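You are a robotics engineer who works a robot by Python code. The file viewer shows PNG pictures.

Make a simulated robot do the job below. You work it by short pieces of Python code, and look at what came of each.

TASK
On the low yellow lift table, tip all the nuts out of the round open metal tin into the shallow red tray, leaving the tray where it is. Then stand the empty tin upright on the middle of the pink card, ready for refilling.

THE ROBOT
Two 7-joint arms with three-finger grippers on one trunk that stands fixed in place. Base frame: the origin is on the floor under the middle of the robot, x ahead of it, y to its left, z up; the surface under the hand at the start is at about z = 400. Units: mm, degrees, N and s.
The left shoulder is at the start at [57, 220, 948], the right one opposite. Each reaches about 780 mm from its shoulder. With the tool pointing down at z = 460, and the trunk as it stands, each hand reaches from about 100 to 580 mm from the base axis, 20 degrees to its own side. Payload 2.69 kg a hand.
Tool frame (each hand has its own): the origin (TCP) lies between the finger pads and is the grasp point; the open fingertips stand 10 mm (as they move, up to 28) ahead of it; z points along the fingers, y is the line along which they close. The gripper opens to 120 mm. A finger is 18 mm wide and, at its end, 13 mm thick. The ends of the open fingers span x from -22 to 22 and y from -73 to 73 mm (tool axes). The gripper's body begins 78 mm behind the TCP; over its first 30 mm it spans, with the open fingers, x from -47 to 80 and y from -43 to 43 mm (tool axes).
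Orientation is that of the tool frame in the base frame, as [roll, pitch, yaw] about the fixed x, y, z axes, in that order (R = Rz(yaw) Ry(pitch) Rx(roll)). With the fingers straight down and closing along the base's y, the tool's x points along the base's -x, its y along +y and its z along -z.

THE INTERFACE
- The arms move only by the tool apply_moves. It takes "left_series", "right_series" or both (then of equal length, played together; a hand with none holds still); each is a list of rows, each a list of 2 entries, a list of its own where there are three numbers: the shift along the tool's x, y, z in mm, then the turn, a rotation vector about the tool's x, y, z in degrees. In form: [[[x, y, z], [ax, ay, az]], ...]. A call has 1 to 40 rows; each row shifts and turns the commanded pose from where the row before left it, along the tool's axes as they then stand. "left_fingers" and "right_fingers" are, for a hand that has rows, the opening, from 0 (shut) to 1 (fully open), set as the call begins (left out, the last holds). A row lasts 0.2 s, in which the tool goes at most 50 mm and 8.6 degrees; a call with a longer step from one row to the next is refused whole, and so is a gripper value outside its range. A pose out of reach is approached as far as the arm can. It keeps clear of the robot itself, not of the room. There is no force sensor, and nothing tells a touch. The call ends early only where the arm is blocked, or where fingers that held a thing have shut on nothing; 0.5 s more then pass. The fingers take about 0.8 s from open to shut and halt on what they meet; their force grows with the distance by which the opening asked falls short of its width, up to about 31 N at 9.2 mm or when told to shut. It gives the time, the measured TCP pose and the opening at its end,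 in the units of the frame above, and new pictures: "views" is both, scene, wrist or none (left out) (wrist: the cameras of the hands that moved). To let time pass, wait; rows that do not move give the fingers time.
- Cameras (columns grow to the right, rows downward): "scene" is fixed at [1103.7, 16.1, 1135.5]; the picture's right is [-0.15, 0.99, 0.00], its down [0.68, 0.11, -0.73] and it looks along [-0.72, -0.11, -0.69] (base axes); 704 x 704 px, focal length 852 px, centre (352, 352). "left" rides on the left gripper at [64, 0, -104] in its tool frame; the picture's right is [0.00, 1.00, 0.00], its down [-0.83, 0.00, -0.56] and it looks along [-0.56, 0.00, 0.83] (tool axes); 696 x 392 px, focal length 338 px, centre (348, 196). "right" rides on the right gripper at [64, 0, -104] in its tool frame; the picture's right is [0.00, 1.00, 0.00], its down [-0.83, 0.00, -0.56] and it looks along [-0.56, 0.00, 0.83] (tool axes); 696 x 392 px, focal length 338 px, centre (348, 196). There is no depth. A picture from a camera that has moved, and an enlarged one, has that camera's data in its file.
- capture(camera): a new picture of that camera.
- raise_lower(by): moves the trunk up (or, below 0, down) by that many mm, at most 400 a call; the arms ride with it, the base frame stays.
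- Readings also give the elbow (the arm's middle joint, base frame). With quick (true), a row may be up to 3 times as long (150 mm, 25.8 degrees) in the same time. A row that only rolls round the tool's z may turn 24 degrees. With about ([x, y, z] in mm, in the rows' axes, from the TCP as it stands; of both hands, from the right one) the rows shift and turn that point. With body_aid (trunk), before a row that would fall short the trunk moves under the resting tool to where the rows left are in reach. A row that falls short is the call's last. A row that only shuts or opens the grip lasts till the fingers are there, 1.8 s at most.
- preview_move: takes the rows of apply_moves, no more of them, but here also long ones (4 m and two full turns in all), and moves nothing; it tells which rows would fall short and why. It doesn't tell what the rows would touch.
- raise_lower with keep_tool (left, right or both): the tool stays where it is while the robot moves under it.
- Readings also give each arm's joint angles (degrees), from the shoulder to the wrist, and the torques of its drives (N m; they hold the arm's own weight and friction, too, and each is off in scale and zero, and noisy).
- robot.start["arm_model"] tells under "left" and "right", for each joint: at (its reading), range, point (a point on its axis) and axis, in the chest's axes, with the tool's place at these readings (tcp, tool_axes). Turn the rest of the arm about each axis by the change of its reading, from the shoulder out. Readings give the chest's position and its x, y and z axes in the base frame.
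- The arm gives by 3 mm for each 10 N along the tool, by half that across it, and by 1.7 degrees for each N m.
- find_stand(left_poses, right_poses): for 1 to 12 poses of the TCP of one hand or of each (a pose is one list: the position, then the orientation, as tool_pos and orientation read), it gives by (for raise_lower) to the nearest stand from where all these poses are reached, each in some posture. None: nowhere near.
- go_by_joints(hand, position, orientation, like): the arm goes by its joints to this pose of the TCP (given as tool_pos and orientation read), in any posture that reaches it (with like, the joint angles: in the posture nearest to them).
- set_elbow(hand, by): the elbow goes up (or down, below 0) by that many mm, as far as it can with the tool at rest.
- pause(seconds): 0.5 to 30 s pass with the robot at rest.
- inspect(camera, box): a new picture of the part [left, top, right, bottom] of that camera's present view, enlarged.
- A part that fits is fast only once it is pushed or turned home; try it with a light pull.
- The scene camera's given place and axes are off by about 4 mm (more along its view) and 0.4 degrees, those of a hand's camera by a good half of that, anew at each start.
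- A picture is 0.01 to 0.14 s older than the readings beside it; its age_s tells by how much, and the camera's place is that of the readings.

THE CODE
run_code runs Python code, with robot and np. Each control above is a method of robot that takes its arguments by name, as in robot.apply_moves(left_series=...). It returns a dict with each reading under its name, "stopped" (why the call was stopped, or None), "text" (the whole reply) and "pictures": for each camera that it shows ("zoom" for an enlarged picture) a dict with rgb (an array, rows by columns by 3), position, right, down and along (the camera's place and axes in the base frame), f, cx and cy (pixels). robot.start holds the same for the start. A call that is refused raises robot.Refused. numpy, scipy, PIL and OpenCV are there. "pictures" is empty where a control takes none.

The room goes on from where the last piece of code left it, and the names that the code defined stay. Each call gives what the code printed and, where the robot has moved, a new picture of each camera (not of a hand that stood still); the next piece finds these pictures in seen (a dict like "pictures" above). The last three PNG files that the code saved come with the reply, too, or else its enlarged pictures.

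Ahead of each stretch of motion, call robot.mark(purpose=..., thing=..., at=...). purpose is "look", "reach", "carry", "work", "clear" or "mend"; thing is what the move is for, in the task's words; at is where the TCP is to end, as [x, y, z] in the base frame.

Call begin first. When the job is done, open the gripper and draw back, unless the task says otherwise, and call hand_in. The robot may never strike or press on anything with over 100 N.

Request:
begin()

```text
The code runs in /workdir/runs/start0.
time_s: 0.0
left_tool_pos: [447.2, 128.1, 814.4]
left_orientation: [-180.0, 0.0, -180.0]
left_finger_gap: 119.9
left_joint angles: [169.6, 14.6, 34.3, 98.0, -37.2, -59.0, 42.1]
left_joint torques: [16.88, 0.19, 2.53, -6.21, -0.08, -0.02, 0.0]
left_elbow: [255.6, 278.0, 1152.0]
right_tool_pos: [498.4, -258.1, 787.3]
right_orientation: [180.0, 0.1, -179.9]
right_finger_gap: 119.7
right_joint angles: [168.0, 3.9, -2.8, 86.1, -1.4, -52.7, -3.9]
right_joint torques: [13.5, -0.68, 0.55, -5.28, -0.06, -0.05, -0.07]
right_elbow: [268.7, -243.6, 1147.2]
trunk travel left (down, up): [-320.0, 118.0]
chest position: [39.7, -0.6, 957.0]
chest axes: [[0.8753, -0.0002, -0.4837], [0.0002, 1.0, 0.0], [0.4837, -0.0001, 0.8753]]
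at 0 s; pictures: scene, right, left
```

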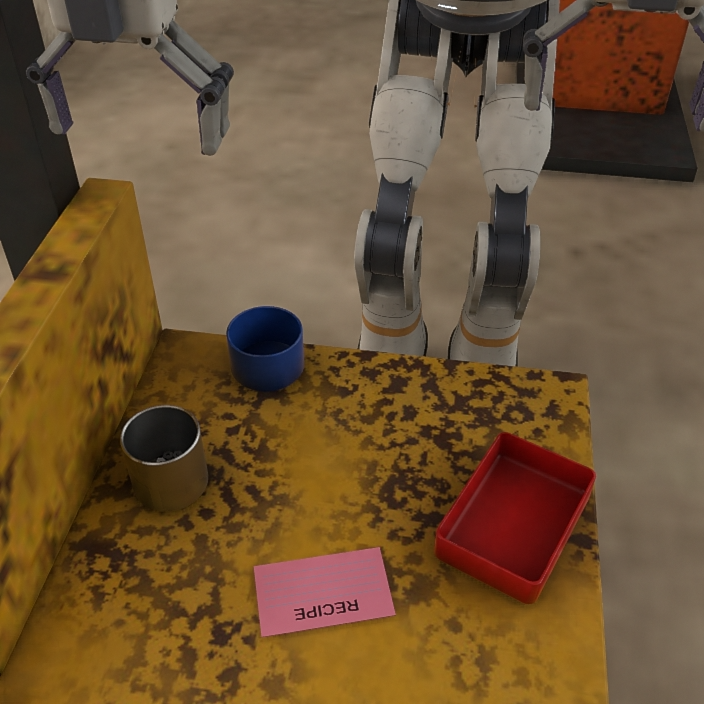

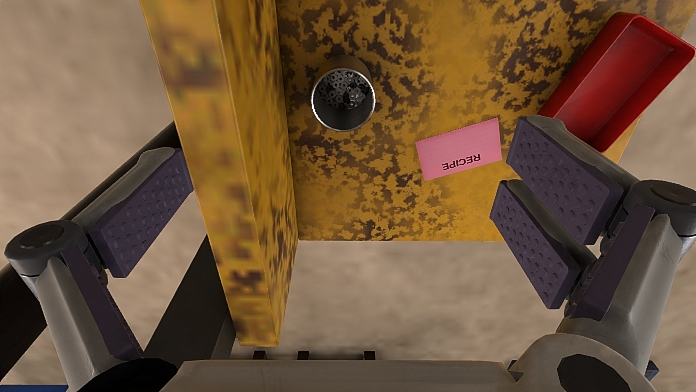

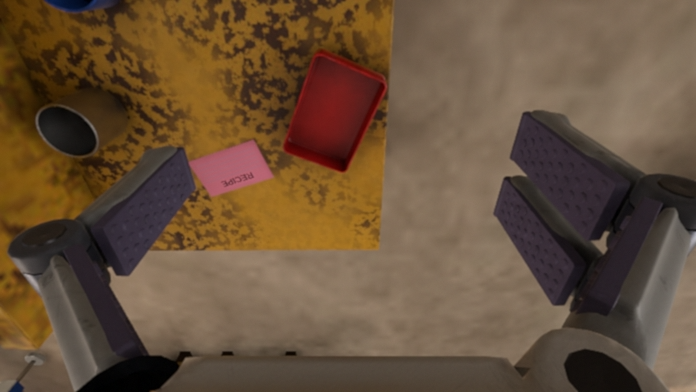

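```python
from PIL import Image
import json
S=robot.start
print(S.keys())
print(S['arm_model'])
for k,p in S['pictures'].items():
    print(k,{a:b for a,b in p.items() if a!='rgb'})
z1=robot.inspect(camera='scene',box=[100,385,240,525])
z2=robot.inspect(camera='right',box=[290,40,400,150])
z3=robot.inspect(camera='scene',box=[420,420,610,610])
for z in (z1,z2,z3):
    print({a:(b if a!='rgb' else b.shape) for a,b in z['pictures']['zoom'].items()})
```

```text
dict_keys(['stopped', 'text', 'time_s', 'left_tool_pos', 'left_orientation', 'left_finger_gap', 'left_joint angles', 'left_joint torques', 'left_elbow', 'right_tool_pos', 'right_orientation', 'right_finger_gap', 'right_joint angles', 'right_joint torques', 'right_elbow', 'trunk travel left (down, up)', 'chest position', 'chest axes', 'pictures', 'arm_model'])
{'left': {'at': [169.6, 14.57, 34.3, 98.04, -37.16, -59.02, 42.13], 'range': [[-66.0, 170.0], [-23.0, 147.0], [-147.0, 147.0], [2.0, 144.0], [-164.0, 164.0], [-115.0, 115.0], [-172.0, 172.0]], 'point': [[20.0, 154.2, 0.0], [20.0, 220.2, 0.0], [35.3, 242.2, 83.2], [94.6, 278.0, 276.9], [172.1, 233.4, 291.3], [319.3, 128.3, 265.2], [345.9, 128.3, 217.1]], 'axis': [[0.0, -1.0, 0.0], [-0.9836, 0.0, 0.1806], [-0.1748, -0.2515, -0.9519], [0.5167, 0.7995, -0.3061], [-0.8054, 0.5752, 0.1428], [-0.5872, -0.7415, -0.3246], [-0.4839, 0.0001, 0.8751]], 'slides': [False, False, False, False, False, False, False], 'tcp': [426.0, 128.3, 72.3], 'tool_axes': [[-0.8751, 0.0001, -0.4839], [0.0001, 1.0, 0.0], [0.4839, -0.0001, -0.8751]]}, 'right': {'at': [167.95, 3.94, -2.85, 86.15, -1.39, -52.68, -3.9], 'range': [[-66.0, 170.0], [-23.0, 147.0], [-147.0, 147.0], [2.0, 144.0], [-164.0, 164.0], [-115.0, 115.0], [-172.0, 172.0]], 'point': [[20.0, -154.2, 0.0], [20.0, -220.2, 0.0], [38.2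, -226.2, 85.2], [108.3, -241.6, 278.1], [197.3, -248.1, 293.5], [377.8, -258.0, 266.9], [404.5, -258.0, 218.8]], 'axis': [[0.0, -1.0, 0.0], [0.978, 0.0, -0.2087], [0.2083, -0.0688, 0.9757], [0.0629, 0.9964, 0.0568], [0.9878, -0.054, -0.1458], [-0.0594, -0.9977, -0.0329], [0.4846, 0.0, -0.8747]], 'slides': [False, False, False, False, False, False, False], 'tcp': [484.6, -258.0, 74.1], 'tool_axes': [[-0.8747, -0.0001, -0.4846], [-0.0001, 1.0, -0.0001], [0.4846, 0.0, -0.8747]]}}
scene {'position': array([1103.7,   16.1, 1135.5]), 'right': array([-0.1538,  0.9881,  0.    ]), 'down': array([ 0.6798,  0.1058, -0.7258]), 'along': array([-0.7171, -0.1116, -0.688 ]), 'f': 852.0, 'cx': 352.0, 'cy': 352.0, 'age_s': 0.053}
right {'position': array([ 436.4, -258.3,  892.4]), 'right': array([-4.6e-03,  1.0e+00, -3.0e-04]), 'down': array([0.8305, 0.004 , 0.5569]), 'along': array([ 0.5569,  0.0024, -0.8306]), 'f': 338.4, 'cx': 348.0, 'cy': 196.0, 'age_s': 0.047}
left {'position': array([382.9, 128.8, 918.2]), 'right': array([0.0062, 1.    , 0.    ]), 'down': array([ 0.8316, -0.0052,  0.5554]), 'along': array([ 0.5554, -0.0034, -0.8316]), 'f': 338.4, 'cx': 348.0, 'cy': 196.0, 'age_s': 0.034}
{'position': array([1103.7,   16.1, 1135.5]), 'right': array([-0.1538,  0.9881,  0.    ]), 'down': array([ 0.6798,  0.1058, -0.7258]), 'along': array([-0.7171, -0.1116, -0.688 ]), 'f': 4284.2, 'cx': 1267.2, 'cy': -165.9, 'age_s': 0.053, 'rgb': (704, 704, 3)}
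{'position': array([ 436.4, -258.3,  892.4]), 'right': array([-4.6e-03,  1.0e+00, -3.0e-04]), 'down': array([0.8305, 0.004 , 0.5569]), 'along': array([ 0.5569,  0.0024, -0.8306]), 'f': 1205.9, 'cx': 358.7, 'cy': 555.9, 'age_s': 0.047, 'rgb': (392, 696, 3)}
{'position': array([1103.7,   16.1, 1135.5]), 'right': array([-0.1538,  0.9881,  0.    ]), 'down': array([ 0.6798,  0.1058, -0.7258]), 'along': array([-0.7171, -0.1116, -0.688 ]), 'f': 3156.8, 'cx': -252.0, 'cy': -252.0, 'age_s': 0.053, 'rgb': (704, 704, 3)}
at 0 s; pictures: 002_zoom.png, 003_zoom.png, 004_zoom.png
```

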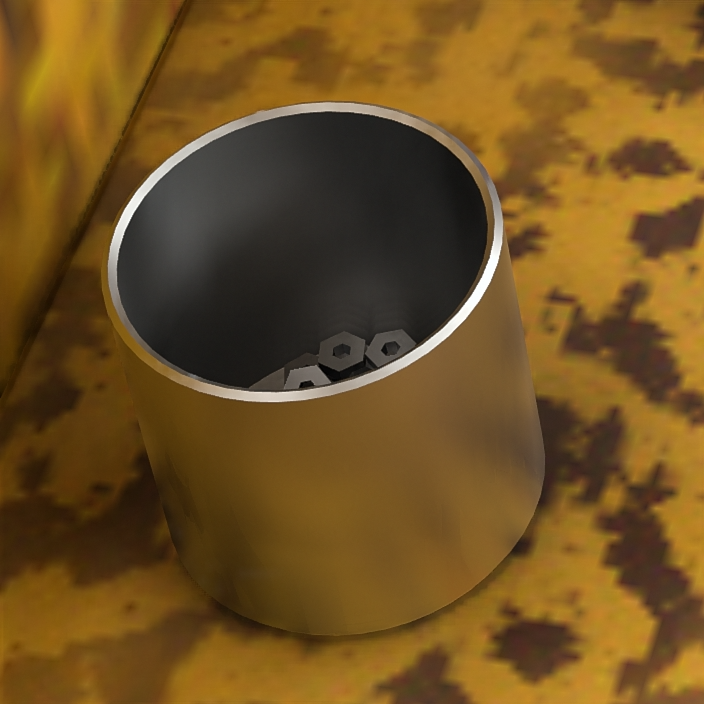

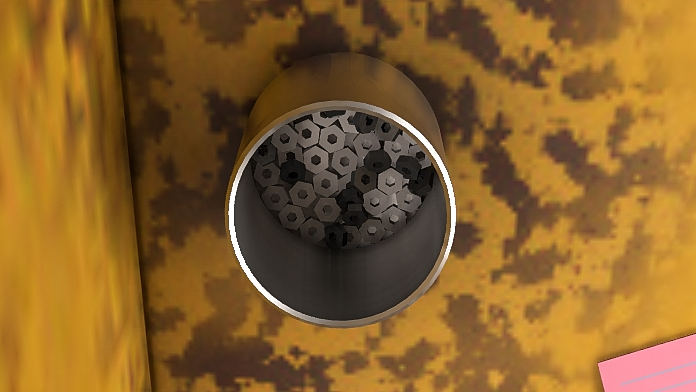

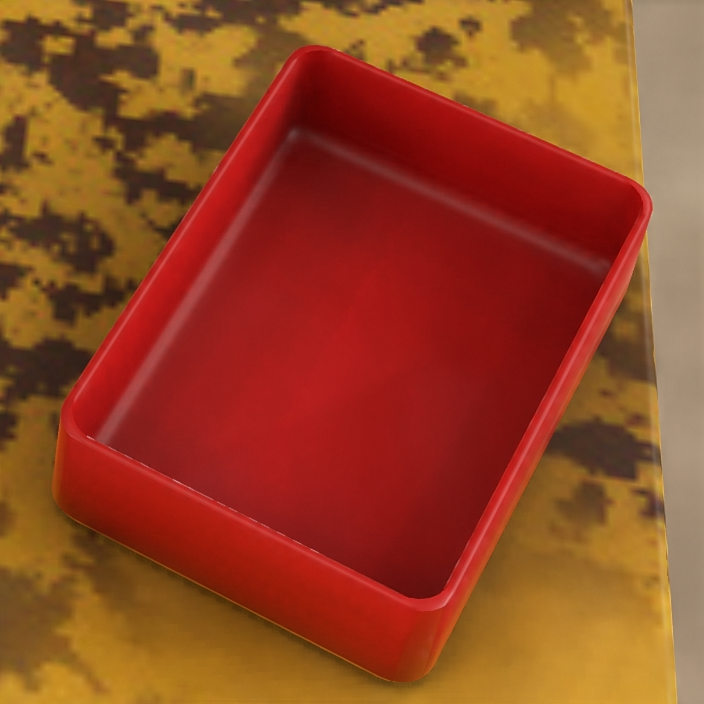

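```python
P=S['pictures']
Z={'tin_s':z1['pictures']['zoom'],'tin_r':z2['pictures']['zoom'],'tray_s':z3['pictures']['zoom']}
def insp(cam,box):
    return robot.inspect(camera=cam,box=box)['pictures']['zoom']
Z['card_s']=insp('scene',[240,505,410,675])
Z['card_r']=insp('right',[390,110,530,189])
Z['card_l']=insp('left',[165,130,305,209])
def ray(p,u,v):
    d=p['along']+p['right']*(u-p['cx'])/p['f']+p['down']*(v-p['cy'])/p['f']
    return np.array(p['position'],float),d/np.linalg.norm(d)
def onz(p,u,v,z):
    o,d=ray(p,u,v); return o+d*(z-o[2])/d[2]
def proj(p,X):
    X=np.atleast_2d(X)-p['position']
    w=X@p['along']
    return np.stack([p['cx']+p['f']*(X@p['right'])/w,p['cy']+p['f']*(X@p['down'])/w],-1)
def tri(*obs):
    A=np.zeros((3,3));b=np.zeros(3)
    for p,u,v in obs:
        o,d=ray(p,u,v);M=np.eye(3)-np.outer(d,d);A+=M;b+=M@o
    X=np.linalg.solve(A,b)
    return X,[round(float(np.linalg.norm(np.cross(X-ray(*ob)[0],ray(*ob)[1]))),1) for ob in obs]
np.set_printoptions(precision=2,suppress=True)
```

```text
at 0 s; pictures: 005_zoom.png, 006_zoom.png, 007_zoom.png
```

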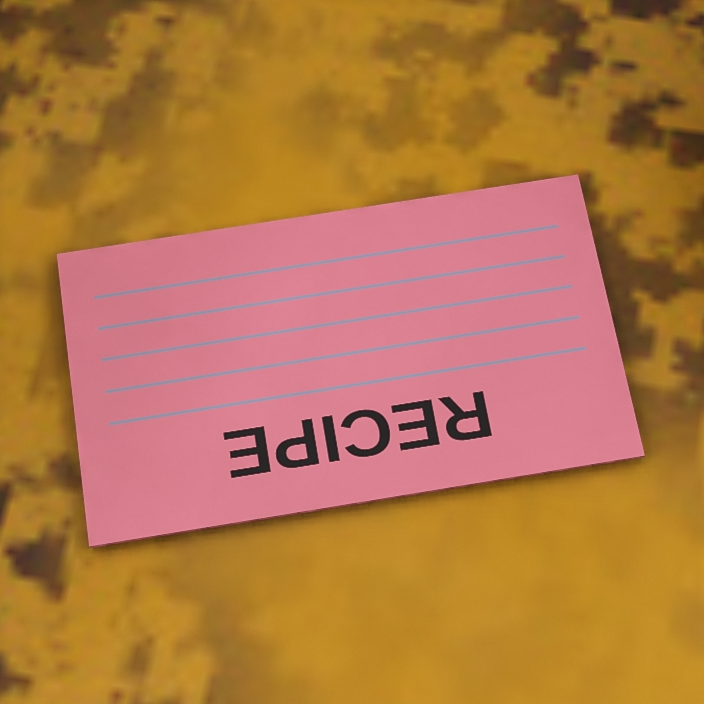

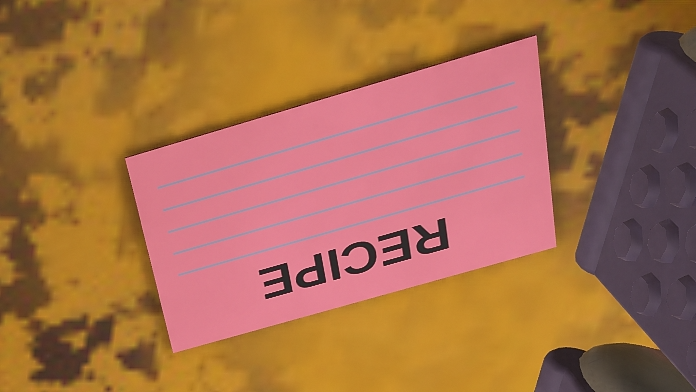

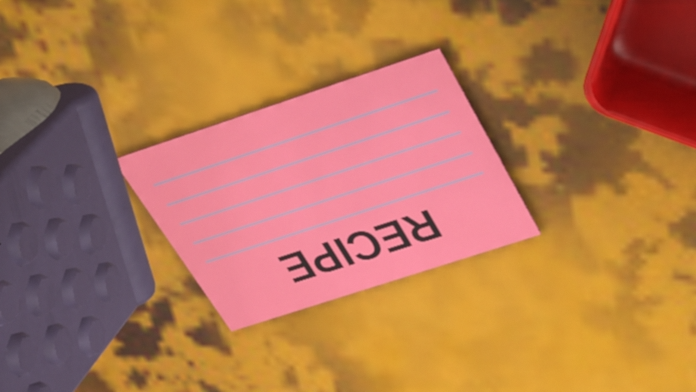

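```python
cs=[(57,254),(578,175),(644,456),(89,546)]
cr=[(125,158),(537,35),(556,246),(173,352)]
cl=[(118,158),(440,48),(541,234),(232,331)]
C=[]
for a,b,c in zip(cs,cr,cl):
    X,e=tri((Z['card_s'],*a),(Z['card_r'],*b),(Z['card_l'],*c));C.append(X);print(X,e, onz(Z['card_s'],*a,400),onz(Z['card_r'],*b,400),onz(Z['card_l'],*c,400))
C=np.array(C);print(C.mean(0),[np.linalg.norm(C[i]-C[i-1]) for i in range(4)])
from scipy.optimize import least_squares
rs=[(107,268),(332,101),(503,230),(280,402),(160,162),(450,330),(160,370),(455,140)]
rr=[(227,215),(457,214),(342,101),(342,327)]
def res(x):
    r=[]
    for p,pts in ((Z['tin_s'],rs),(Z['tin_r'],rr)):
        for u,v in pts:
            r.append(np.linalg.norm(onz(p,u,v,x[2])[:2]-x[:2])-x[3])
    return r
s=least_squares(res,[560,-260,490,40]);print(s.x,s.fun)
Z['tin_l']=insp('left',[10,80,170,170])
Z['tray_l']=insp('left',[220,45,450,175])
```

```text
[ 659.2  -150.65  400.38] [1.7, 3.3, 3.4] [ 657.34 -151.95  400.  ] [ 662.9  -151.28  400.  ] [ 656.42 -147.78  400.  ]
[617.98 -30.6  401.08] [1.2, 3.0, 2.8] [616.19 -31.57 400.  ] [621.5  -30.22 400.  ] [615.76 -29.16 400.  ]
[690.03  -6.12 401.06] [1.1, 2.9, 2.7] [688.42  -6.85 400.  ] [693.71  -5.76 400.  ] [687.94  -4.63 400.  ]
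[ 731.11 -126.35  401.17] [1.0, 2.9, 2.8] [ 729.51 -127.1   400.  ] [ 735.09 -126.51  400.  ] [ 728.99 -124.81  400.  ]
[674.58 -78.43 400.92] [np.float64(75.90941510586545), np.float64(126.93097440349136), np.float64(76.09555888782137), np.float64(127.05664839296962)]
[ 571.72 -263.12  482.31   39.55] [-0.9   0.2   0.46  0.58  0.45 -0.17 -0.26 -0.28  0.47 -0.33 -0.25  0.04]
at 0 s; pictures: 008_zoom.png, 009_zoom.png
```

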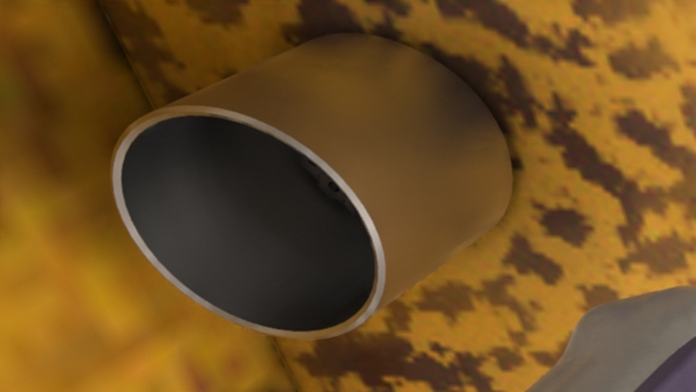

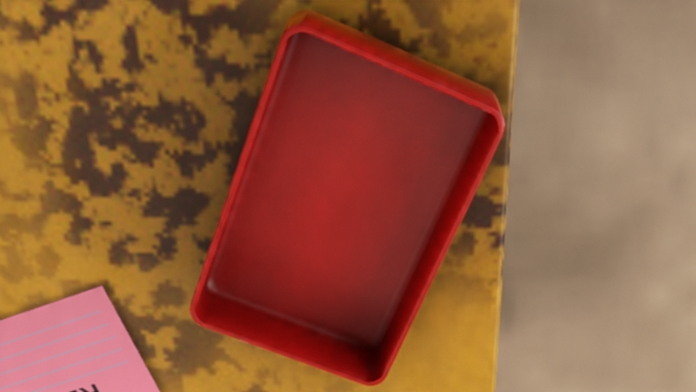

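```python
rl=[(112,175),(190,106),(385,265),(305,339),(300,145),(170,275),(130,127),(368,318)]
def fit(obs,x0):
    def res(x):
        r=[]
        for p,pts in obs:
            for u,v in pts:
                r.append(np.linalg.norm(onz(p,u,v,x[2])[:2]-x[:2])-x[3])
        return r
    s=least_squares(res,x0);return s.x,np.abs(s.fun).max()
print(fit(((Z['tin_s'],rs),(Z['tin_r'],rr),(Z['tin_l'],rl)),[560,-260,490,40]))
print(fit(((Z['tin_s'],rs),(Z['tin_l'],rl)),[560,-260,490,40]))
# bottom
for p,pts in ((Z['tin_s'],[(335,636),(544,480),(200,583),(470,590),(260,623)]),(Z['tin_l'],[(355,34),(512,180),(450,75),(495,130)]),(Z['tin_r'],[(345,53),(280,72),(410,77)])):
    print([onz(p,u,v,400)[:2] for u,v in pts],[round(np.linalg.norm(onz(p,u,v,400)[:2]-[570,-262]),1) for u,v in pts])
ts=[(303,44),(652,195),(440,610),(60,420)]
tl=[(287,26),(504,116),(378,385),(191,318)]
T=[]
for a,b in zip(ts,tl):
    X,e=tri((Z['tray_s'],*a),(Z['tray_l'],*b));T.append(X);print(X,e)
T=np.array(T);print(T.mean(0),[np.linalg.norm(T[i]-T[i-1]) for i in range(4)])
# wall
print('wall base',onz(P['scene'],163,329,400),onz(P['scene'],0,675,400),onz(P['right'],298,240,400),onz(P['right'],278,0,400))
print('table',onz(P['scene'],587,375,400),onz(P['scene'],608,700,400),onz(P['left'],379,250,400))
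for z in (550,580,600,620,640):
    print(z,onz(P['scene'],132,181,z),onz(P['scene'],87,179,z),onz(P['right'],278,345,z),onz(P['right'],236,345,z),onz(P['right'],214,0,z))
for z in (450,460,470): print('cup',onz(P['scene'],227,333,z),onz(P['scene'],303,331,z),onz(P['scene'],265,307,z),onz(P['scene'],265,356,z))
print(onz(P['scene'],268,391,400))
```

```text
(array([ 569.31, -263.19,  478.28,   39.66]), np.float64(4.0440636476403))
(array([ 568.11, -263.67,  477.15,   39.63]), np.float64(2.678632419462879))
[array([ 606.98, -257.8 ]), array([ 560.76, -225.97]), array([ 598.29, -290.1 ]), array([ 591.29, -233.37]), array([ 606.21, -274.3 ])] [np.float64(37.2), np.float64(37.2), np.float64(39.9), np.float64(35.7), np.float64(38.2)]
[array([ 529.09, -261.13]), array([ 582.69, -225.99]), array([ 543.66, -233.62]), array([ 563.73, -225.17])] [np.float64(40.9), np.float64(38.2), np.float64(38.7), np.float64(37.4)]
[array([ 533.97, -263.22]), array([ 541.01, -288.42]), array([ 542.62, -238.  ])] [np.float64(36.0), np.float64(39.2), np.float64(36.4)]
[475.34  83.27 437.11] [0.6, 0.6]
[515.48 181.65 435.91] [0.7, 0.7]
[658.31 121.88 437.11] [0.3, 0.3]
[617.29  24.3  437.63] [1.1, 1.1]
[566.61 102.77 436.94] [np.float64(153.70716593335337), np.float64(106.25401482211717), np.float64(154.83553831117962), np.float64(105.85286671822116)]
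wall base [ 331.97 -351.04  400.  ] [ 801.42 -350.23  400.  ] [ 868.67 -352.37  400.  ] [ 469.21 -346.6   400.  ]
table [333.3  186.36 400.  ] [740.87 186.82 400.  ] [863.23 189.74 400.  ]
550 [ 225.09 -402.76  550.  ] [ 229.39 -460.87  550.  ] [ 976.63 -376.87  550.  ] [ 977.   -449.48  550.  ] [ 459.47 -375.86  550.  ]
580 [ 270.11 -381.3   580.  ] [ 274.19 -436.43  580.  ] [ 929.3  -366.48  580.  ] [ 929.64 -432.73  580.  ] [ 457.45 -365.56  580.  ]
600 [ 300.12 -366.99  600.  ] [ 304.06 -420.14  600.  ] [ 897.74 -359.56  600.  ] [ 898.06 -421.57  600.  ] [ 456.1 -358.7  600. ]
620 [ 330.13 -352.68  620.  ] [ 333.92 -403.85  620.  ] [ 866.19 -352.63  620.  ] [ 866.48 -410.4   620.  ] [ 454.76 -351.83  620.  ]
640 [ 360.15 -338.38  640.  ] [ 363.79 -387.55  640.  ] [ 834.63 -345.7   640.  ] [ 834.9  -399.23  640.  ] [ 453.41 -344.96  640.  ]
cup [ 379.55 -248.1   450.  ] [ 362.04 -158.86  450.  ] [ 325.73 -214.01  450.  ] [ 411.46 -194.09  450.  ]
cup [ 390.11 -244.25  460.  ] [ 372.86 -156.31  460.  ] [ 337.08 -210.66  460.  ] [ 421.56 -191.02  460.  ]
cup [ 400.68 -240.39  470.  ] [ 383.68 -153.76  470.  ] [ 348.43 -207.3   470.  ] [ 431.66 -187.96  470.  ]
[ 419.6  -192.12  400.  ]
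at 0 s; pictures: none, as the robot has not moved
```

```python
from scipy.spatial.transform import Rotation as Rot, Slerp
AM=S['arm_model']['right']
def Rv(v): return Rot.from_rotvec(np.radians(v)).as_matrix()
def rpy2R(o): return Rot.from_euler('xyz',o,degrees=True).as_matrix()
def R2rpy(R): return Rot.from_matrix(R).as_euler('xyz',degrees=True)
def chest(st): return np.array(st['chest position']),np.array(st['chest axes']).T
def fk(q,ch):
    R=np.eye(3);t=np.zeros(3);pts=[]
    for i in range(7):
        p=np.array(AM['point'][i]);a=np.array(AM['axis'][i]);a=a/np.linalg.norm(a)
        pts.append(R@p+t)
        Ri=Rv(a*(q[i]-AM['at'][i]))
        t=t+R@(p-Ri@p);R=R@Ri
    tcp=R@np.array(AM['tcp'])+t;Rt=R@np.array(AM['tool_axes']).T
    c,Rc=ch
    return c+Rc@tcp,Rc@Rt,np.array(pts)@Rc.T+c
ch0=chest(S);q0=np.array(S['right_joint angles'])
print(fk(q0,ch0))
def toolR(az,el,roll=0):
    # fingers point to azimuth az, el degrees below level; roll 0 = camera on top
    a,e=np.radians([az,el])
    z=np.array([np.cos(e)*np.cos(a),np.cos(e)*np.sin(a),-np.sin(e)])
    x=np.array([np.sin(e)*np.cos(a),np.sin(e)*np.sin(a),np.cos(e)])
    return np.stack([x,np.cross(z,x),z],1)@Rv([0,0,roll])
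def pose(p,R): return [float(x) for x in list(p)+list(R2rpy(R))]
for a in (25,35):
  for r0 in (0,180):
    ps=[pose([569.5,-263,445],toolR(-5,a,r0)),pose([590,80,505],toolR(45,10,r0-145)),pose([674.6,-78.4,445],toolR(15,a,r0))]
    for p in ps+[ps]:
        r=robot.find_stand(right_poses=p if isinstance(p[0],list) else [p]);print(a,r0,r['text'])
print('nuts level',[onz(Z['tin_s'],342,352,z) for z in (405,410,415,420)])
print('mast',[onz(P['scene'],*uv,620) for uv in ((78,185),(15,275),(0,240))],[onz(P['scene'],*uv,800) for uv in ((24,0),)])
```

```text
(array([ 500.09, -258.26,  788.07]), array([[-1., -0.,  0.],
       [-0.,  1., -0.],
       [-0., -0., -1.]]), array([[  57.18, -154.8 ,  947.33],
       [  57.16, -220.8 ,  947.33],
       [ 114.25, -226.76, 1013.15],
       [ 268.8 , -242.02, 1148.23],
       [ 354.21, -248.45, 1118.82],
       [ 499.54, -258.23, 1008.49],
       [ 499.73, -258.23,  953.47]]))
25 0 by: -100.0
25 0 by: -200.0
25 0 by: -200.0
25 0 by: -200.0
25 180 by: -100.0
25 180 by: -200.0
25 180 by: -200.0
25 180 by: -200.0
35 0 by: -100.0
35 0 by: -200.0
35 0 by: -200.0
35 0 by: -200.0
35 180 by: -100.0
35 180 by: -200.0
35 180 by: -200.0
35 180 by: -200.0
nuts level [array([ 537.08, -277.89,  405.  ]), array([ 540.96, -275.88,  410.  ]), array([ 544.84, -273.87,  415.  ]), array([ 548.72, -271.85,  420.  ])]
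mast [array([ 347.19, -409.07,  620.  ]), array([ 509.27, -407.95,  620.  ]), array([ 457.42, -448.2 ,  620.  ])] [array([ 292.26, -446.95,  800.  ])]
at 0 s; pictures: scene
```

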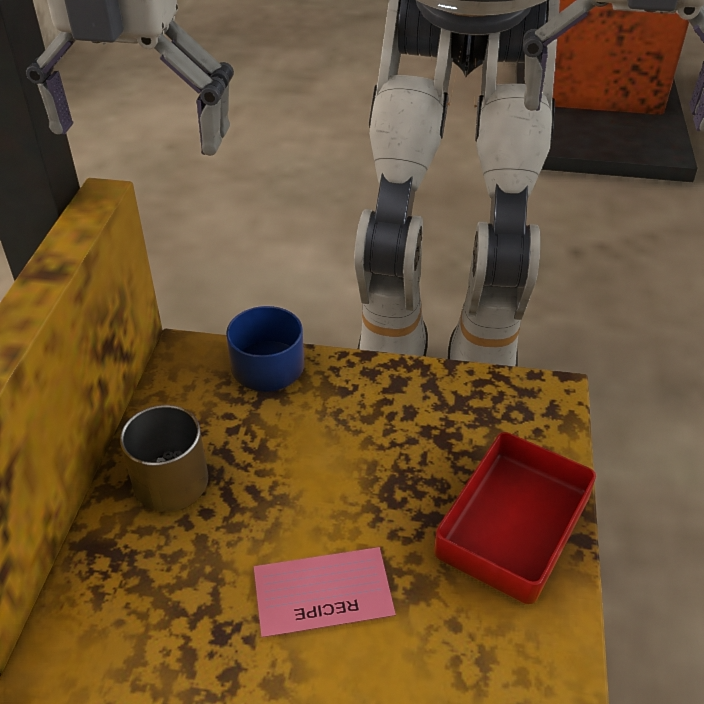

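```python
Z['g_s']=insp('scene',[0,0,280,280])
print('knuckles',tri((P['scene'],37,73),(P['right'],38,240)),tri((P['scene'],211,95),(P['right'],668,195)))
print('tips',tri((P['scene'],62,133),(P['right'],190,180)),tri((P['scene'],202,153),(P['right'],490,215)))
```

```text
knuckles (array([ 494.76, -337.33,  825.6 ]), [0.9, 0.9]) (array([ 486.25, -187.06,  819.46]), [9.3, 9.3])
tips (array([ 506.14, -321.28,  778.16]), [0.9, 0.9]) (array([ 521.21, -197.74,  779.34]), [0.9, 0.9])
at 0 s; pictures: 027_zoom.png
```

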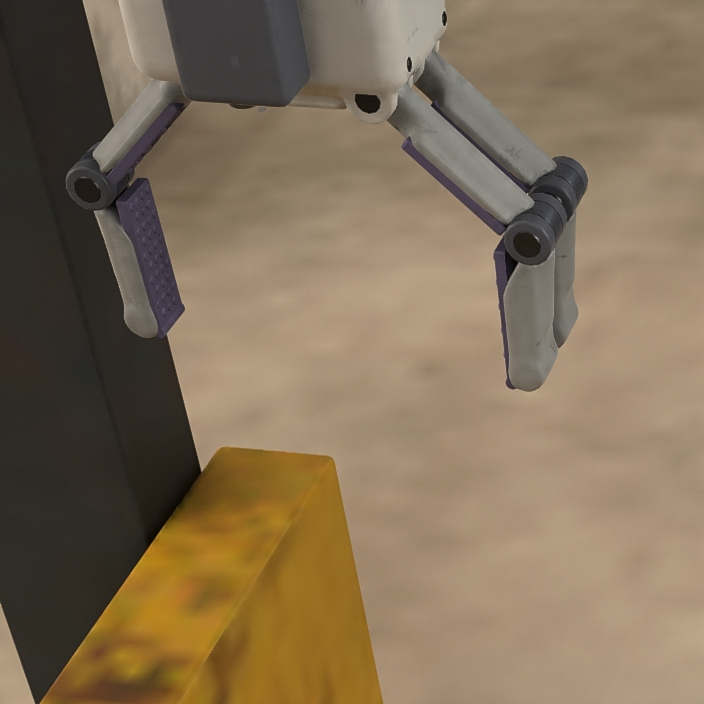

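```python
def rows_from(poses,p0,R0):
    rows=[];p,R=np.array(p0,float),R0
    for p1,R1 in poses:
        rows.append([[float(x) for x in R.T@(np.array(p1)-p)],[float(x) for x in np.degrees(Rot.from_matrix(R.T@R1).as_rotvec())]])
        p,R=np.array(p1,float),R1
    return rows
p0=np.array(S['right_tool_pos']);R0=rpy2R(S['right_orientation'])
print(toolR(0,90,180))
for sgn in (1,-1):
    ps=[(p0+(np.array([500,-245,620])-p0)*s,toolR(-8*s,90-60*s,180+sgn*180*s)) for s in np.linspace(0,1,7)[1:]]
    ps+=[([569.5,-263,445],toolR(-8,30,0))]
    r=robot.preview_move(right_series=rows_from(ps,p0,R0));print(sgn,r)
    ps+=[([569.5,-250,500],toolR(-8,30,0)),([600,0,500],toolR(45,25,0)),([600,50,500],toolR(50,15,-70)),([590,80,505],toolR(50,10,-145))]
    r=robot.preview_move(right_series=rows_from(ps,p0,R0));print(sgn,r['text'])
    ps+=[([600,50,500],toolR(50,15,-70)),([674.6,-78.4,445],toolR(15,30,0))]
    r=robot.preview_move(right_series=rows_from(ps,p0,R0));print(sgn,r['text'])
```

```text
[[-1. -0.  0.]
 [-0.  1.  0.]
 [-0. -0. -1.]]
1 {'stopped': None, 'text': 'every row is in reach', 'every row is in reach': '', 'pictures': {}}
1 right hand would fall short: row 9, 10, 11 (row 9: joint 7 at its end (1 is at the shoulder); short by 17.0 mm and 3.0 degrees; the last pose is in reach with the trunk moved by -100.0 mm; with body_aid the robot looks for a place from which the rows are in reach)
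1 right hand would fall short: row 9, 10, 11, 12, 13 (row 9: joint 7 at its end (1 is at the shoulder); short by 17.0 mm and 3.0 degrees; the last pose is in reach with the trunk moved by -100.0 mm; with body_aid the robot looks for a place from which the rows are in reach)
-1 {'stopped': None, 'text': 'every row is in reach', 'every row is in reach': '', 'pictures': {}}
-1 right hand would fall short: row 10, 11 (row 10: joint 3, 7 at its end (1 is at the shoulder); short by 16.0 mm and 23.0 degrees; the last pose is in reach with the trunk moved by -100.0 mm; with body_aid the robot looks for a place from which the rows are in reach)
-1 right hand would fall short: row 10, 11, 12, 13 (row 10: joint 3, 7 at its end (1 is at the shoulder); short by 16.0 mm and 23.0 degrees; the last pose is in reach with the trunk moved by -100.0 mm; with body_aid the robot looks for a place from which the rows are in reach)
at 0 s; pictures: scene
```

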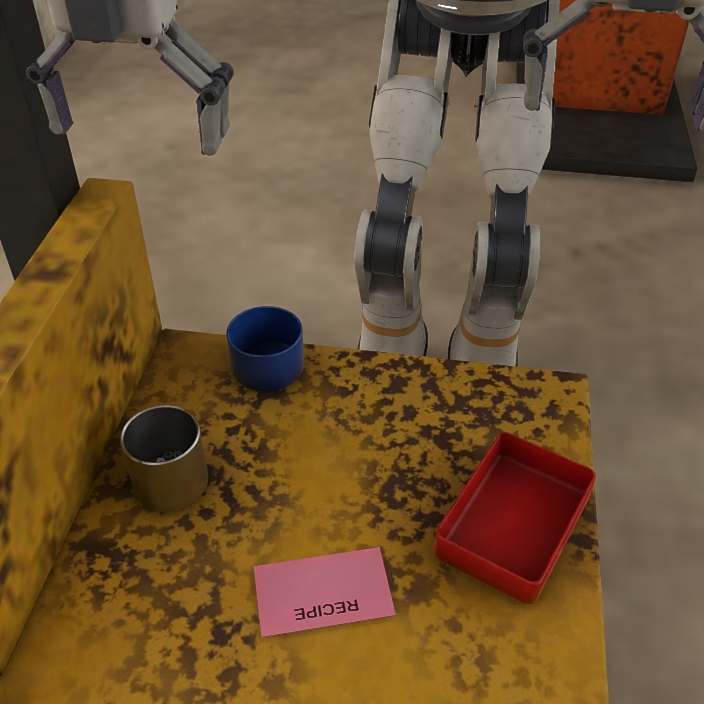

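```python
rng_=np.array(AM['range'])
def swivel(pts):
    s,e,w=pts[1],pts[3],pts[5]
    n=(w-s)/np.linalg.norm(w-s);up=np.array([0,0,1.])-n*n[2];up/=np.linalg.norm(up)
    out=np.cross(n,up)
    return np.degrees(np.arctan2((e-s)@out,(e-s)@up))
def ik(p,R,sw,q,ch):
    def res(q):
        t,Rt,pts=fk(q,ch)
        return np.r_[t-p,3*np.degrees(Rot.from_matrix(Rt@R.T).as_rotvec()),(swivel(pts)-sw+180)%360-180]
    s=least_squares(res,q);return s.x,s.cost
A=30.;H=32.;RT=39.6
def pourR(pd,phi,th,a=A):
    # lip toward azimuth pd, hand phi to the right of it when upright, tipped th
    return Rv([0,0,pd])@Rv([0,th,0])@toolR(-phi,a,0)
def azel(R):
    z=R[:,2];az=np.degrees(np.arctan2(z[1],z[0]));el=-np.degrees(np.arcsin(z[2]))
    M=toolR(az,el,0).T@R
    return np.array([az,el,np.degrees(np.arctan2(M[1,0],M[0,0]))])
for phi in (35,45,55):
    print(phi,[azel(pourR(170,phi,th)).round() for th in (70,90,110,125,140)])
keys=[('pre',[490,-256,520],toolR(-5,A)),('grasp',[569.5,-263,448],toolR(-5,A)),('mid',[590,-100,500],toolR(15,A,-15)),('p70',[590,80,500],pourR(170,45,70)),('p90',[610,90,490],pourR(170,45,90)),('p110',[600,95,497],pourR(170,45,110)),('p140',[580,100,505],pourR(170,45,140)),('mid',[620,0,520],toolR(25,A,-70)),('place',[674.6,-78.4,448],toolR(5,A))]
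for dz in (0,-100,-200):
  ch=(ch0[0]+[0,0,dz],ch0[1])
  for sw in (20,50,80):
    print('dz',dz,'sw',sw);q=np.array([110,20,-30,60,0,50,130.])
    for n,p,R in keys:
        q,c=ik(np.array(p,float),R,sw,q,ch);print('  ',n,q.round(),round(c,1),fk(q,ch)[2][3].round())
```

```text
35 [array([ 55.,  57., -99.]), array([  35.,   45., -126.]), array([  25.,   30., -142.]), array([  21.,   17., -151.]), array([  20.,    4., -158.])]
45 [array([ 57.,  48., -93.]), array([  41.,   38., -117.]), array([  32.,   24., -133.]), array([  29.,   12., -144.]), array([  28.,    1., -153.])]
55 [array([ 57.,  40., -88.]), array([  45.,   30., -109.]), array([  38.,   17., -126.]), array([  36.,    7., -137.]), array([  35.,   -4., -148.])]
dz 0 sw 20
   pre [113.  19.  14. 101.  -7.  75. 164.] 0.0 [ 330. -309.  889.]
   grasp [ 97.  14.  19.  64.  -8.  53. 166.] 0.0 [ 312. -283.  817.]
   mid [108.  -0.  15.  71. -10.  49. 150.] 0.0 [ 338. -212.  864.]
   p70 [  93.  -18.    3.   12. -140.   28.  190.] 0.0 [ 293. -128.  800.]
   p90 [ 86. -24. -32.  12. -64.  14. 137.] 3.5 [ 275. -119.  780.]
   p110 [ 87. -26. -34.  12. -63.   9. 128.] 1045.3 [ 273. -108.  785.]
   p140 [ 87. -30. -40.  12. -64.   1. 116.] 6921.7 [267. -91. 791.]
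   mid [  73.  -12. -205.   12.  146.    9.  153.] 795.3 [ 273. -148.  764.]
   place [  72.  -13. -168.   11.  217.    6.  125.] 379.3 [ 271. -161.  757.]
dz 0 sw 50
   pre [101.  39.  40. 101. -18.  69. 139.] 0.0 [ 277. -390.  854.]
   grasp [ 88.  27.  48.  64. -20.  49. 146.] 0.0 [ 279. -333.  794.]
   mid [100.  14.  41.  71. -17.  45. 126.] 0.0 [ 322. -275.  834.]
   p70 [ 92. -14.  41.  13.  -5. -26.  19.] 0.0 [ 295. -131.  802.]
   p90 [ 84. -15.  69.  12. -21.  -7.  -8.] 3.5 [ 275. -119.  780.]
   p110 [ 78. -19.  82.  12. -41.  10. -15.] 338.4 [256. -99. 771.]
   p140 [ 78. -19.  82.  12. -41.  10. -15.] 5792.1 [256. -99. 771.]
   mid [101.   1.  40.  56. -17.  31.  71.] 0.0 [ 327. -210.  835.]
   place [ 78.  -6.  80.  12. -31.  16. 127.] 379.0 [ 271. -161.  757.]
dz 0 sw 80
   pre [ 74.  50.  80. 101. -26.  60. 115.] 0.0 [ 200. -427.  797.]
   grasp [ 72.  33.  82.  64. -31.  42. 125.] 0.0 [ 233. -356.  757.]
   mid [ 86.  24.  70.  71. -22.  38. 101.] 0.0 [ 284. -313.  787.]
   p70 [ 89. -13.  69.  13. -41. -27.  26.] 0.0 [ 294. -132.  801.]
   p90 [ 83. -15.  71.  12. -25.  -7.  -6.] 3.5 [ 275. -119.  780.]
   p110 [ 78. -19.  71.  12. -42.  13.  -3.] 242.5 [253. -99. 768.]
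   p140 [ 78. -19.  71.  12. -42.  13.  -3.] 5263.1 [253. -99. 768.]
   mid [  86.   -1.  249.  -33. -211.   16.   56.] 0.0 [ 307. -241.  796.]
   place [  75.  -17.  244.   11. -239.    7.  170.] 379.3 [ 271. -161.  757.]
dz -100 sw 20
   pre [133.  21.  10. 121.  -4.  75. 162.] 0.0 [ 330. -320.  886.]
   grasp [119.  18.  15.  91.  -4.  59. 163.] 0.0 [ 336. -304.  818.]
   mid [127.   2.  16.  93.  -5.  51. 147.] 0.0 [ 349. -225.  863.]
   p70 [ 124.  -12.   20.   57. -129.   14.  171.] 0.0 [ 341. -149.  846.]
   p90 [ 120.  -16.   18.   59. -207.  -16.  240.] 0.0 [ 336. -133.  827.]
   p110 [ 118.  -19.   17.   66. -188.  -41.  211.] 0.0 [ 329. -119.  814.]
   p140 [ 103.  -23.    9.   56. -188.  -70.  194.] 0.0 [ 304. -101.  746.]
   mid [ 127.   -7.   19.   79. -186.  -38.  272.] 0.0 [ 346. -174.  863.]
   place [ 109.   -8.   15.   50. -164.  -33.  332.] 0.0 [ 335. -172.  770.]
dz -100 sw 50
   pre [122.  44.  33. 121.  -9.  72. 134.] 0.0 [ 277. -413.  836.]
   grasp [108.  36.  42.  91. -11.  56. 137.] 0.0 [ 295. -377.  779.]
   mid [117.  21.  40.  93.  -6.  49. 117.] 0.0 [ 335. -307.  818.]
   p70 [117.  -1.  46.  57. -41. -12.  59.] 0.0 [ 347. -196.  817.]
   p90 [113.  -4.  44.  59.   9.  13.  -3.] 0.0 [ 343. -183.  797.]
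   p110 [110.  -5.  41.  66. -12.  38.   5.] 0.0 [ 339. -176.  781.]
   p140 [ 97. -11.  34.  56. -28.  65.  -1.] 0.0 [ 312. -150.  722.]
   mid [118.   8.  43.  79.  -2.  36.  59.] 0.0 [ 348. -244.  822.]
   place [103.   2.  43.  50.   8.  36. 129.] 0.0 [ 332. -214.  747.]
dz -100 sw 80
   pre [ 89.  60.  76. 121. -12.  67. 106.] 0.0 [ 202. -458.  756.]
   grasp [ 84.  46.  80.  91. -15.  51. 110.] 0.0 [ 236. -412.  716.]
   mid [98. 33. 71. 93. -6. 46. 87.] 0.0 [ 297. -355.  747.]
   p70 [ 105.    6.   73.   57.   94.   26. -101.] 0.0 [ 339. -224.  769.]
   p90 [101.   4.  70.  59.  34.  19. -56.] 0.0 [ 333. -215.  749.]
   p110 [ 97.   4.  66.  66. -14.  34. -23.] 0.0 [ 325. -216.  729.]
   p140 [ 87.  -2.  60.  56. -48.  56. -14.] 0.0 [ 297. -188.  684.]
   mid [102.  18.  70.  79.   3.  37.  25.] 0.0 [ 327. -287.  757.]
   place [ 93.   9.  71.  50.  -1.  36. 107.] 0.0 [ 315. -241.  710.]
dz -200 sw 20
   pre [155.  21.   7. 134.   2.  68. 160.] 0.0 [ 293. -323.  887.]
   grasp [139.  20.  11. 108.   0.  57. 160.] 0.0 [ 326. -314.  814.]
   mid [146.   5.  18. 106.   0.  46. 143.] 0.0 [ 329. -237.  854.]
   p70 [ 141.   -9.   25.   69. -146.   15.  191.] 0.0 [ 332. -163.  829.]
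   p90 [ 138.  -12.   25.   74. -197.  -13.  232.] 0.0 [ 332. -147.  816.]
   p110 [ 137.  -15.   24.   83. -182.  -40.  207.] 0.0 [ 330. -132.  807.]
   p140 [ 125.  -21.   19.   82. -185.  -74.  191.] 0.0 [ 327. -108.  750.]
   mid [ 144.   -4.   23.   92. -179.  -33.  267.] 0.0 [ 330. -189.  848.]
   place [ 129.   -5.   20.   73. -160.  -36.  329.] 0.0 [ 347. -187.  772.]
dz -200 sw 50
   pre [147.  47.  26. 134.   4.  69. 129.] 0.0 [ 253. -425.  821.]
   grasp [128.  41.  36. 108.  -0.  57. 130.] 0.0 [ 288. -400.  761.]
   mid [134.  25.  41. 106.   7.  48. 109.] 0.0 [ 325. -328.  797.]
   p70 [131.   4.  50.  69. -53. -18.  76.] 0.0 [ 347. -218.  789.]
   p90 [ 128.    2.   48.   74. -144.  -17.  154.] 0.0 [ 348. -208.  774.]
   p110 [ 125.    0.   46.   83. -179.  -40.  175.] 0.0 [ 349. -202.  761.]
   p140 [ 116.   -5.   41.   82. -200.  -69.  170.] 0.0 [ 344. -178.  709.]
   mid [ 133.   13.   46.   92. -166.  -36.  228.] 0.0 [ 342. -266.  797.]
   place [ 120.   10.   45.   73. -162.  -42.  301.] 0.0 [ 348. -250.  733.]
dz -200 sw 80
   pre [111.  65.  70. 134.   5.  71.  99.] 0.0 [ 199. -475.  717.]
   grasp [ 99.  55.  77. 108.  -0.  57. 100.] 0.0 [ 235. -442.  676.]
   mid [111.  38.  72. 106.  11.  52.  77.] 0.0 [ 300. -379.  706.]
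   p70 [116.  11.  77.  69.  91.  35. -91.] 0.0 [ 348. -250.  727.]
   p90 [113.  10.  74.  74.  46.  30. -63.] 0.0 [ 346. -245.  707.]
   p110 [109.  10.  71.  83.   4.  41. -38.] 0.0 [ 343. -247.  689.]
   p140 [101.   7.  64.  82. -34.  60. -29.] 0.0 [ 331. -229.  644.]
   mid [114.  23.  74.  92.  20.  43.  14.] 0.0 [ 334. -311.  715.]
   place [105.  18.  73.  73.  12.  47.  96.] 0.0 [ 332. -287.  671.]
at 0 s; pictures: none, as the robot has not moved
```

```python
AZ=-10.
Rg=toolR(AZ,A)
pA=np.array([496,-250,655.])
for sw in (20,25,30,35):
    qA,c=ik(pA,Rg,sw,np.array([130,25,20,120,0,60,150.]),ch0);print(sw,qA.round(1),c,fk(qA,ch0)[2][3])
qA,c=ik(pA,Rg,27,np.array([130,25,20,120,0,60,150.]),ch0)
for s in np.linspace(0,1,9):
    t,R,pts=fk(q0+(qA-q0)*s,ch0);print(t.round(),azel(R).round(),pts[3].round(),pts[4].round(),pts[5].round())
print(R2rpy(Rg))
```

```text
20 [140.   16.1  11.  124.9   7.2  74.7 163.5] 2.8978028369998355e-26 [ 329.59 -296.62 1022.41]
25 [139.   20.3  13.9 124.9   6.4  75.2 158.8] 1.7618982137746996e-20 [ 325.3  -315.57 1016.08]
30 [137.8  24.4  17.  124.9   5.6  75.7 154.1] 1.422737448012609e-22 [ 320.04 -333.77 1008.45]
35 [136.2  28.5  20.3 124.9   4.7  76.1 149.4] 3.113847840720903e-22 [ 313.86 -351.11  999.56]
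code8:18: RuntimeWarning: invalid value encountered in arcsin
  z=R[:,2];az=np.degrees(np.arctan2(z[1],z[0]));el=-np.degrees(np.arcsin(z[2]))
[ 500. -258.  788.] [-3. nan nan] [ 269. -242. 1148.] [ 354. -248. 1119.] [ 500. -258. 1008.]
[ 519. -246.  743.] [  21.   82. -138.] [ 281. -252. 1134.] [ 361. -256. 1092.] [ 489. -258.  961.]
[ 532. -234.  707.] [  19.   73. -118.] [ 291. -263. 1118.] [ 365. -263. 1065.] [ 473. -255.  918.]
[ 540. -225.  678.] [ 16.  65. -98.] [ 300. -273. 1102.] [ 366. -269. 1039.] [ 452. -251.  879.]
[ 542. -220.  658.] [ 12.  58. -78.] [ 308. -283. 1085.] [ 364. -275. 1014.] [ 427. -245.  845.]
[ 538. -220.  647.] [  7.  51. -58.] [ 314. -293. 1067.] [ 360. -280.  990.] [ 399. -239.  817.]
[ 530. -226.  642.] [  2.  43. -39.] [ 319. -303. 1049.] [ 354. -284.  968.] [ 370. -232.  794.]
[ 516. -236.  645.] [ -4.  37. -19.] [ 322. -313. 1031.] [ 346. -288.  948.] [ 339. -224.  777.]
[ 496. -250.  655.] [-10.  30.   0.] [ 323. -323. 1013.] [ 337. -292.  929.] [ 308. -217.  765.]
[180. -60. -10.]
at 0 s; pictures: none, as the robot has not moved
```

```python
def show(r):
    print(r['text'])
qA,c=ik(pA,Rg,26,qA,ch0)
robot.mark(purpose='reach',thing='round open metal tin',at=[496,-250,515])
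r=robot.go_by_joints(hand='right',position=pA.tolist(),orientation=R2rpy(Rg).tolist(),like=qA.tolist());show(r)
if r['stopped'] is None and r['right_elbow'][1]>-340:
    r=robot.raise_lower(by=-140);show(r)
st=r
```

```text
time_s: 2.2
left_tool_pos: [447.8, 129.4, 815.3]
left_orientation: [-179.9, 0.1, -180.0]
left_finger_gap: 119.9
left_joint angles: [169.6, 14.6, 34.3, 98.0, -37.1, -59.0, 42.1]
left_joint torques: [16.16, 0.03, 2.52, -6.07, -0.09, -0.01, -0.01]
left_elbow: [255.6, 278.0, 1152.0]
right_tool_pos: [538.2, -215.3, 648.7]
right_orientation: [145.3, -18.7, 73.8]
right_finger_gap: 119.7
right_joint angles: [149.6, 16.3, 9.5, 109.9, 4.7, 26.1, 92.7]
right_joint torques: [10.89, 4.03, 2.88, -2.76, -0.4, 0.72, -0.11]
right_elbow: [313.2, -298.2, 1068.1]
trunk travel left (down, up): [-320.0, 118.0]
chest position: [38.3, 2.3, 958.0]
chest axes: [[0.8754, -0.0009, -0.4833], [0.0, 1.0, -0.0019], [0.4833, 0.0017, 0.8754]]
stopped (right hand): the arm was blocked; the commanded pose is now the measured one
at 2 s; pictures: scene, right
```

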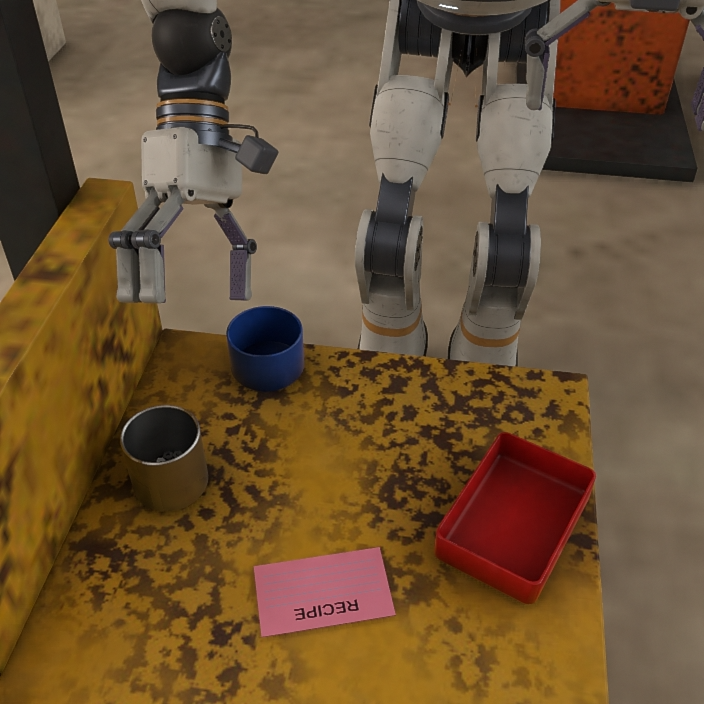

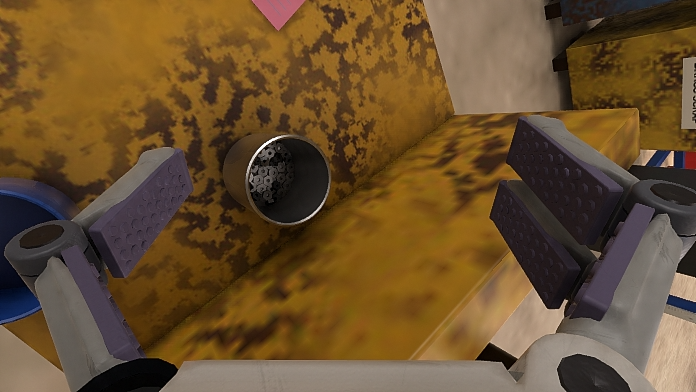

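```python
pr=seen['right'];ps_=seen['scene']
print({a:b for a,b in pr.items() if a!='rgb'})
for uv in ((490,345),(478,361),(515,360),(632,170),(638,110),(453,115),(412,360)):
    print(uv,onz(pr,*uv,620),onz(pr,*uv,500))
print('elbow in scene',proj(ps_,[st['right_elbow'],[330,-310,817],[340,-413,620],[340,-413,820],[420,-413,620],[420,-475,620]]))
for i in range(2):
    c=robot.capture(camera='left');print(c['text'])
a=insp('scene',[0,0,260,260]);b=insp('right',[400,230,696,392]);c=insp('left',[0,0,348,392])
```

```text
{'position': array([ 492. , -167.5,  749.2]), 'right': array([ 0.74, -0.4 ,  0.54]), 'down': array([-0.56, -0.81,  0.17]), 'along': array([ 0.37, -0.43, -0.82]), 'f': 338.4, 'cx': 348.0, 'cy': 196.0, 'age_s': 0.042}
(490, 345) [ 598.85 -403.6   620.  ] [ 698.1  -622.88  500.  ]
(478, 361) [ 583.79 -404.4   620.  ] [ 669.05 -624.42  500.  ]
(515, 360) [ 617.56 -445.05  620.  ] [ 734.18 -702.83  500.  ]
(632, 170) [ 842.   -406.37  620.  ] [1167.09 -628.23  500.  ]
(638, 110) [ 860.89 -350.59  620.  ] [1203.52 -520.64  500.  ]
(453, 115) [ 628.51 -234.55  620.  ] [ 755.3  -296.82  500.  ]
(412, 360) [ 539.84 -348.73  620.  ] [ 584.27 -517.05  500.  ]
elbow in scene [[ 103.65 -333.63]
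 [ 138.33    5.78]
 [  77.14  181.27]
 [  30.6     0.16]
 [  47.74  222.19]
 [  -7.93  216.98]]
taken
taken
at 2 s; pictures: 039_zoom.png, 040_zoom.png, 041_zoom.png
```

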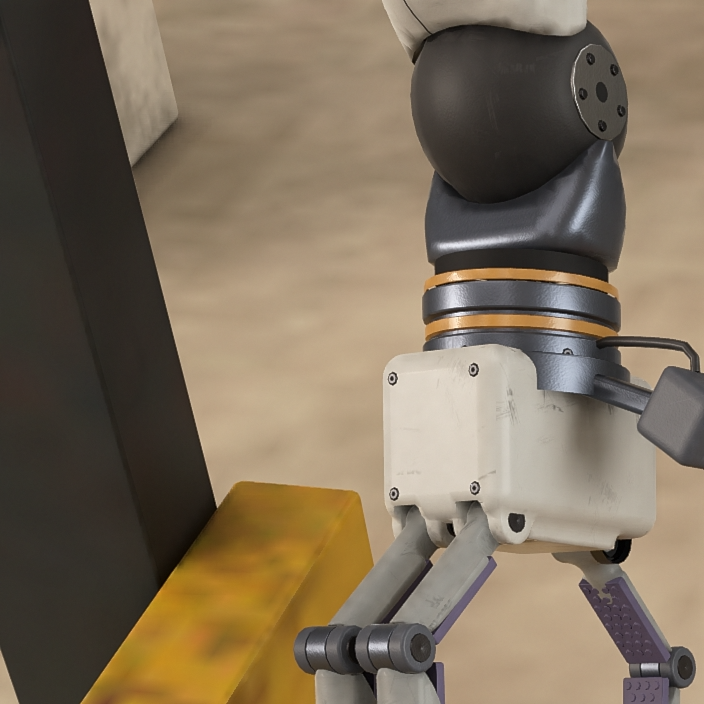

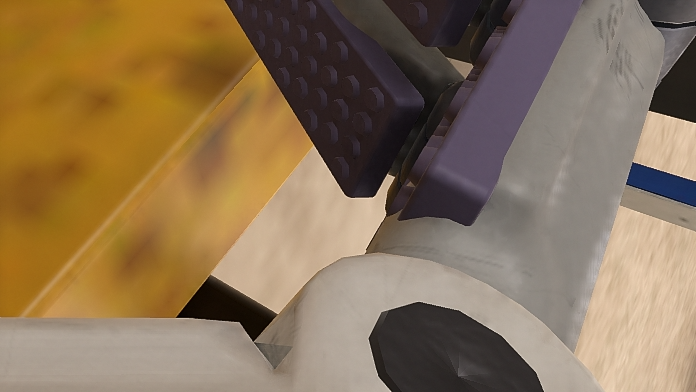

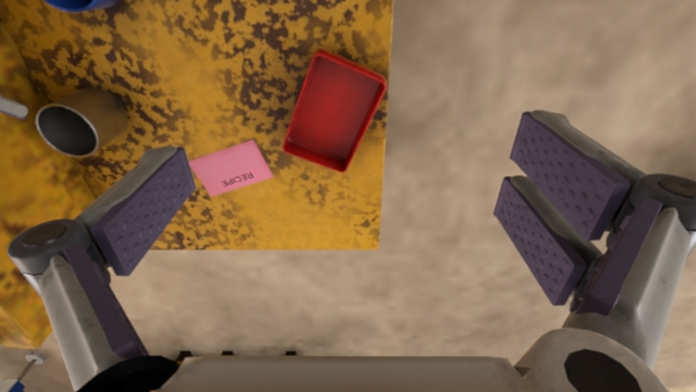

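```python
def cur(st,h='right'): return np.array(st[h+'_tool_pos']),rpy2R(st[h+'_orientation'])
def camof(p,R): return dict(position=p+R@[64,0,-104],right=R@[0,1,0],down=R@[-.83,0,-.5577],along=R@[-.5577,0,.83],f=338.4,cx=348,cy=196)
pl,Rl=cur(st,'left')
tg=np.array([320,-330,1000.])
pl1=pl+[0,30,50]
s=least_squares(lambda v:np.r_[proj(camof(pl1,Rl@Rv(v)),tg)[0]-[250,95],0.3*v],[60,0,30.])
Rl1=Rl@Rv(s.x);print(s.x,np.linalg.norm(s.x),Rl1,pl1-220*Rl1[:,2])
print(proj(camof(pl1,Rl1),[[313,-298,1068],[399,-239,817],[340,-413,820],[340,-413,1250],[420,-413,1000],[200,-300,1050],[600,-400,1100]]))
def ease(n):
    s=np.linspace(0,1,n+1)[1:];return 0.5*s+0.5*(3*s**2-2*s**3)
def line(pa,Ra,pb,Rb,n):
    v=np.degrees(Rot.from_matrix(Ra.T@Rb).as_rotvec())
    return [(np.array(pa)+(np.array(pb)-np.array(pa))*s,Ra@Rv(v*s)) for s in ease(n)]
lrows=rows_from(line(pl,Rl,pl1,Rl1,15),pl,Rl)
print(max(np.linalg.norm(r[1]) for r in lrows))
print(robot.preview_move(left_series=lrows)['text'])
```

```text
[83.84 14.77 25.82] 88.96127934243815 [[-0.89  0.14 -0.43]
 [ 0.44  0.04 -0.9 ]
 [-0.1  -0.99 -0.1 ]] [543.37 356.33 887.31]
[[201.36  92.91]
 [363.71 121.96]
 [350.52  99.76]
 [134.   129.5 ]
 [267.6  152.38]
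 [199.16  19.04]
 [232.66 247.27]]
7.4068502208074545
every row is in reach
at 2 s; pictures: scene
```

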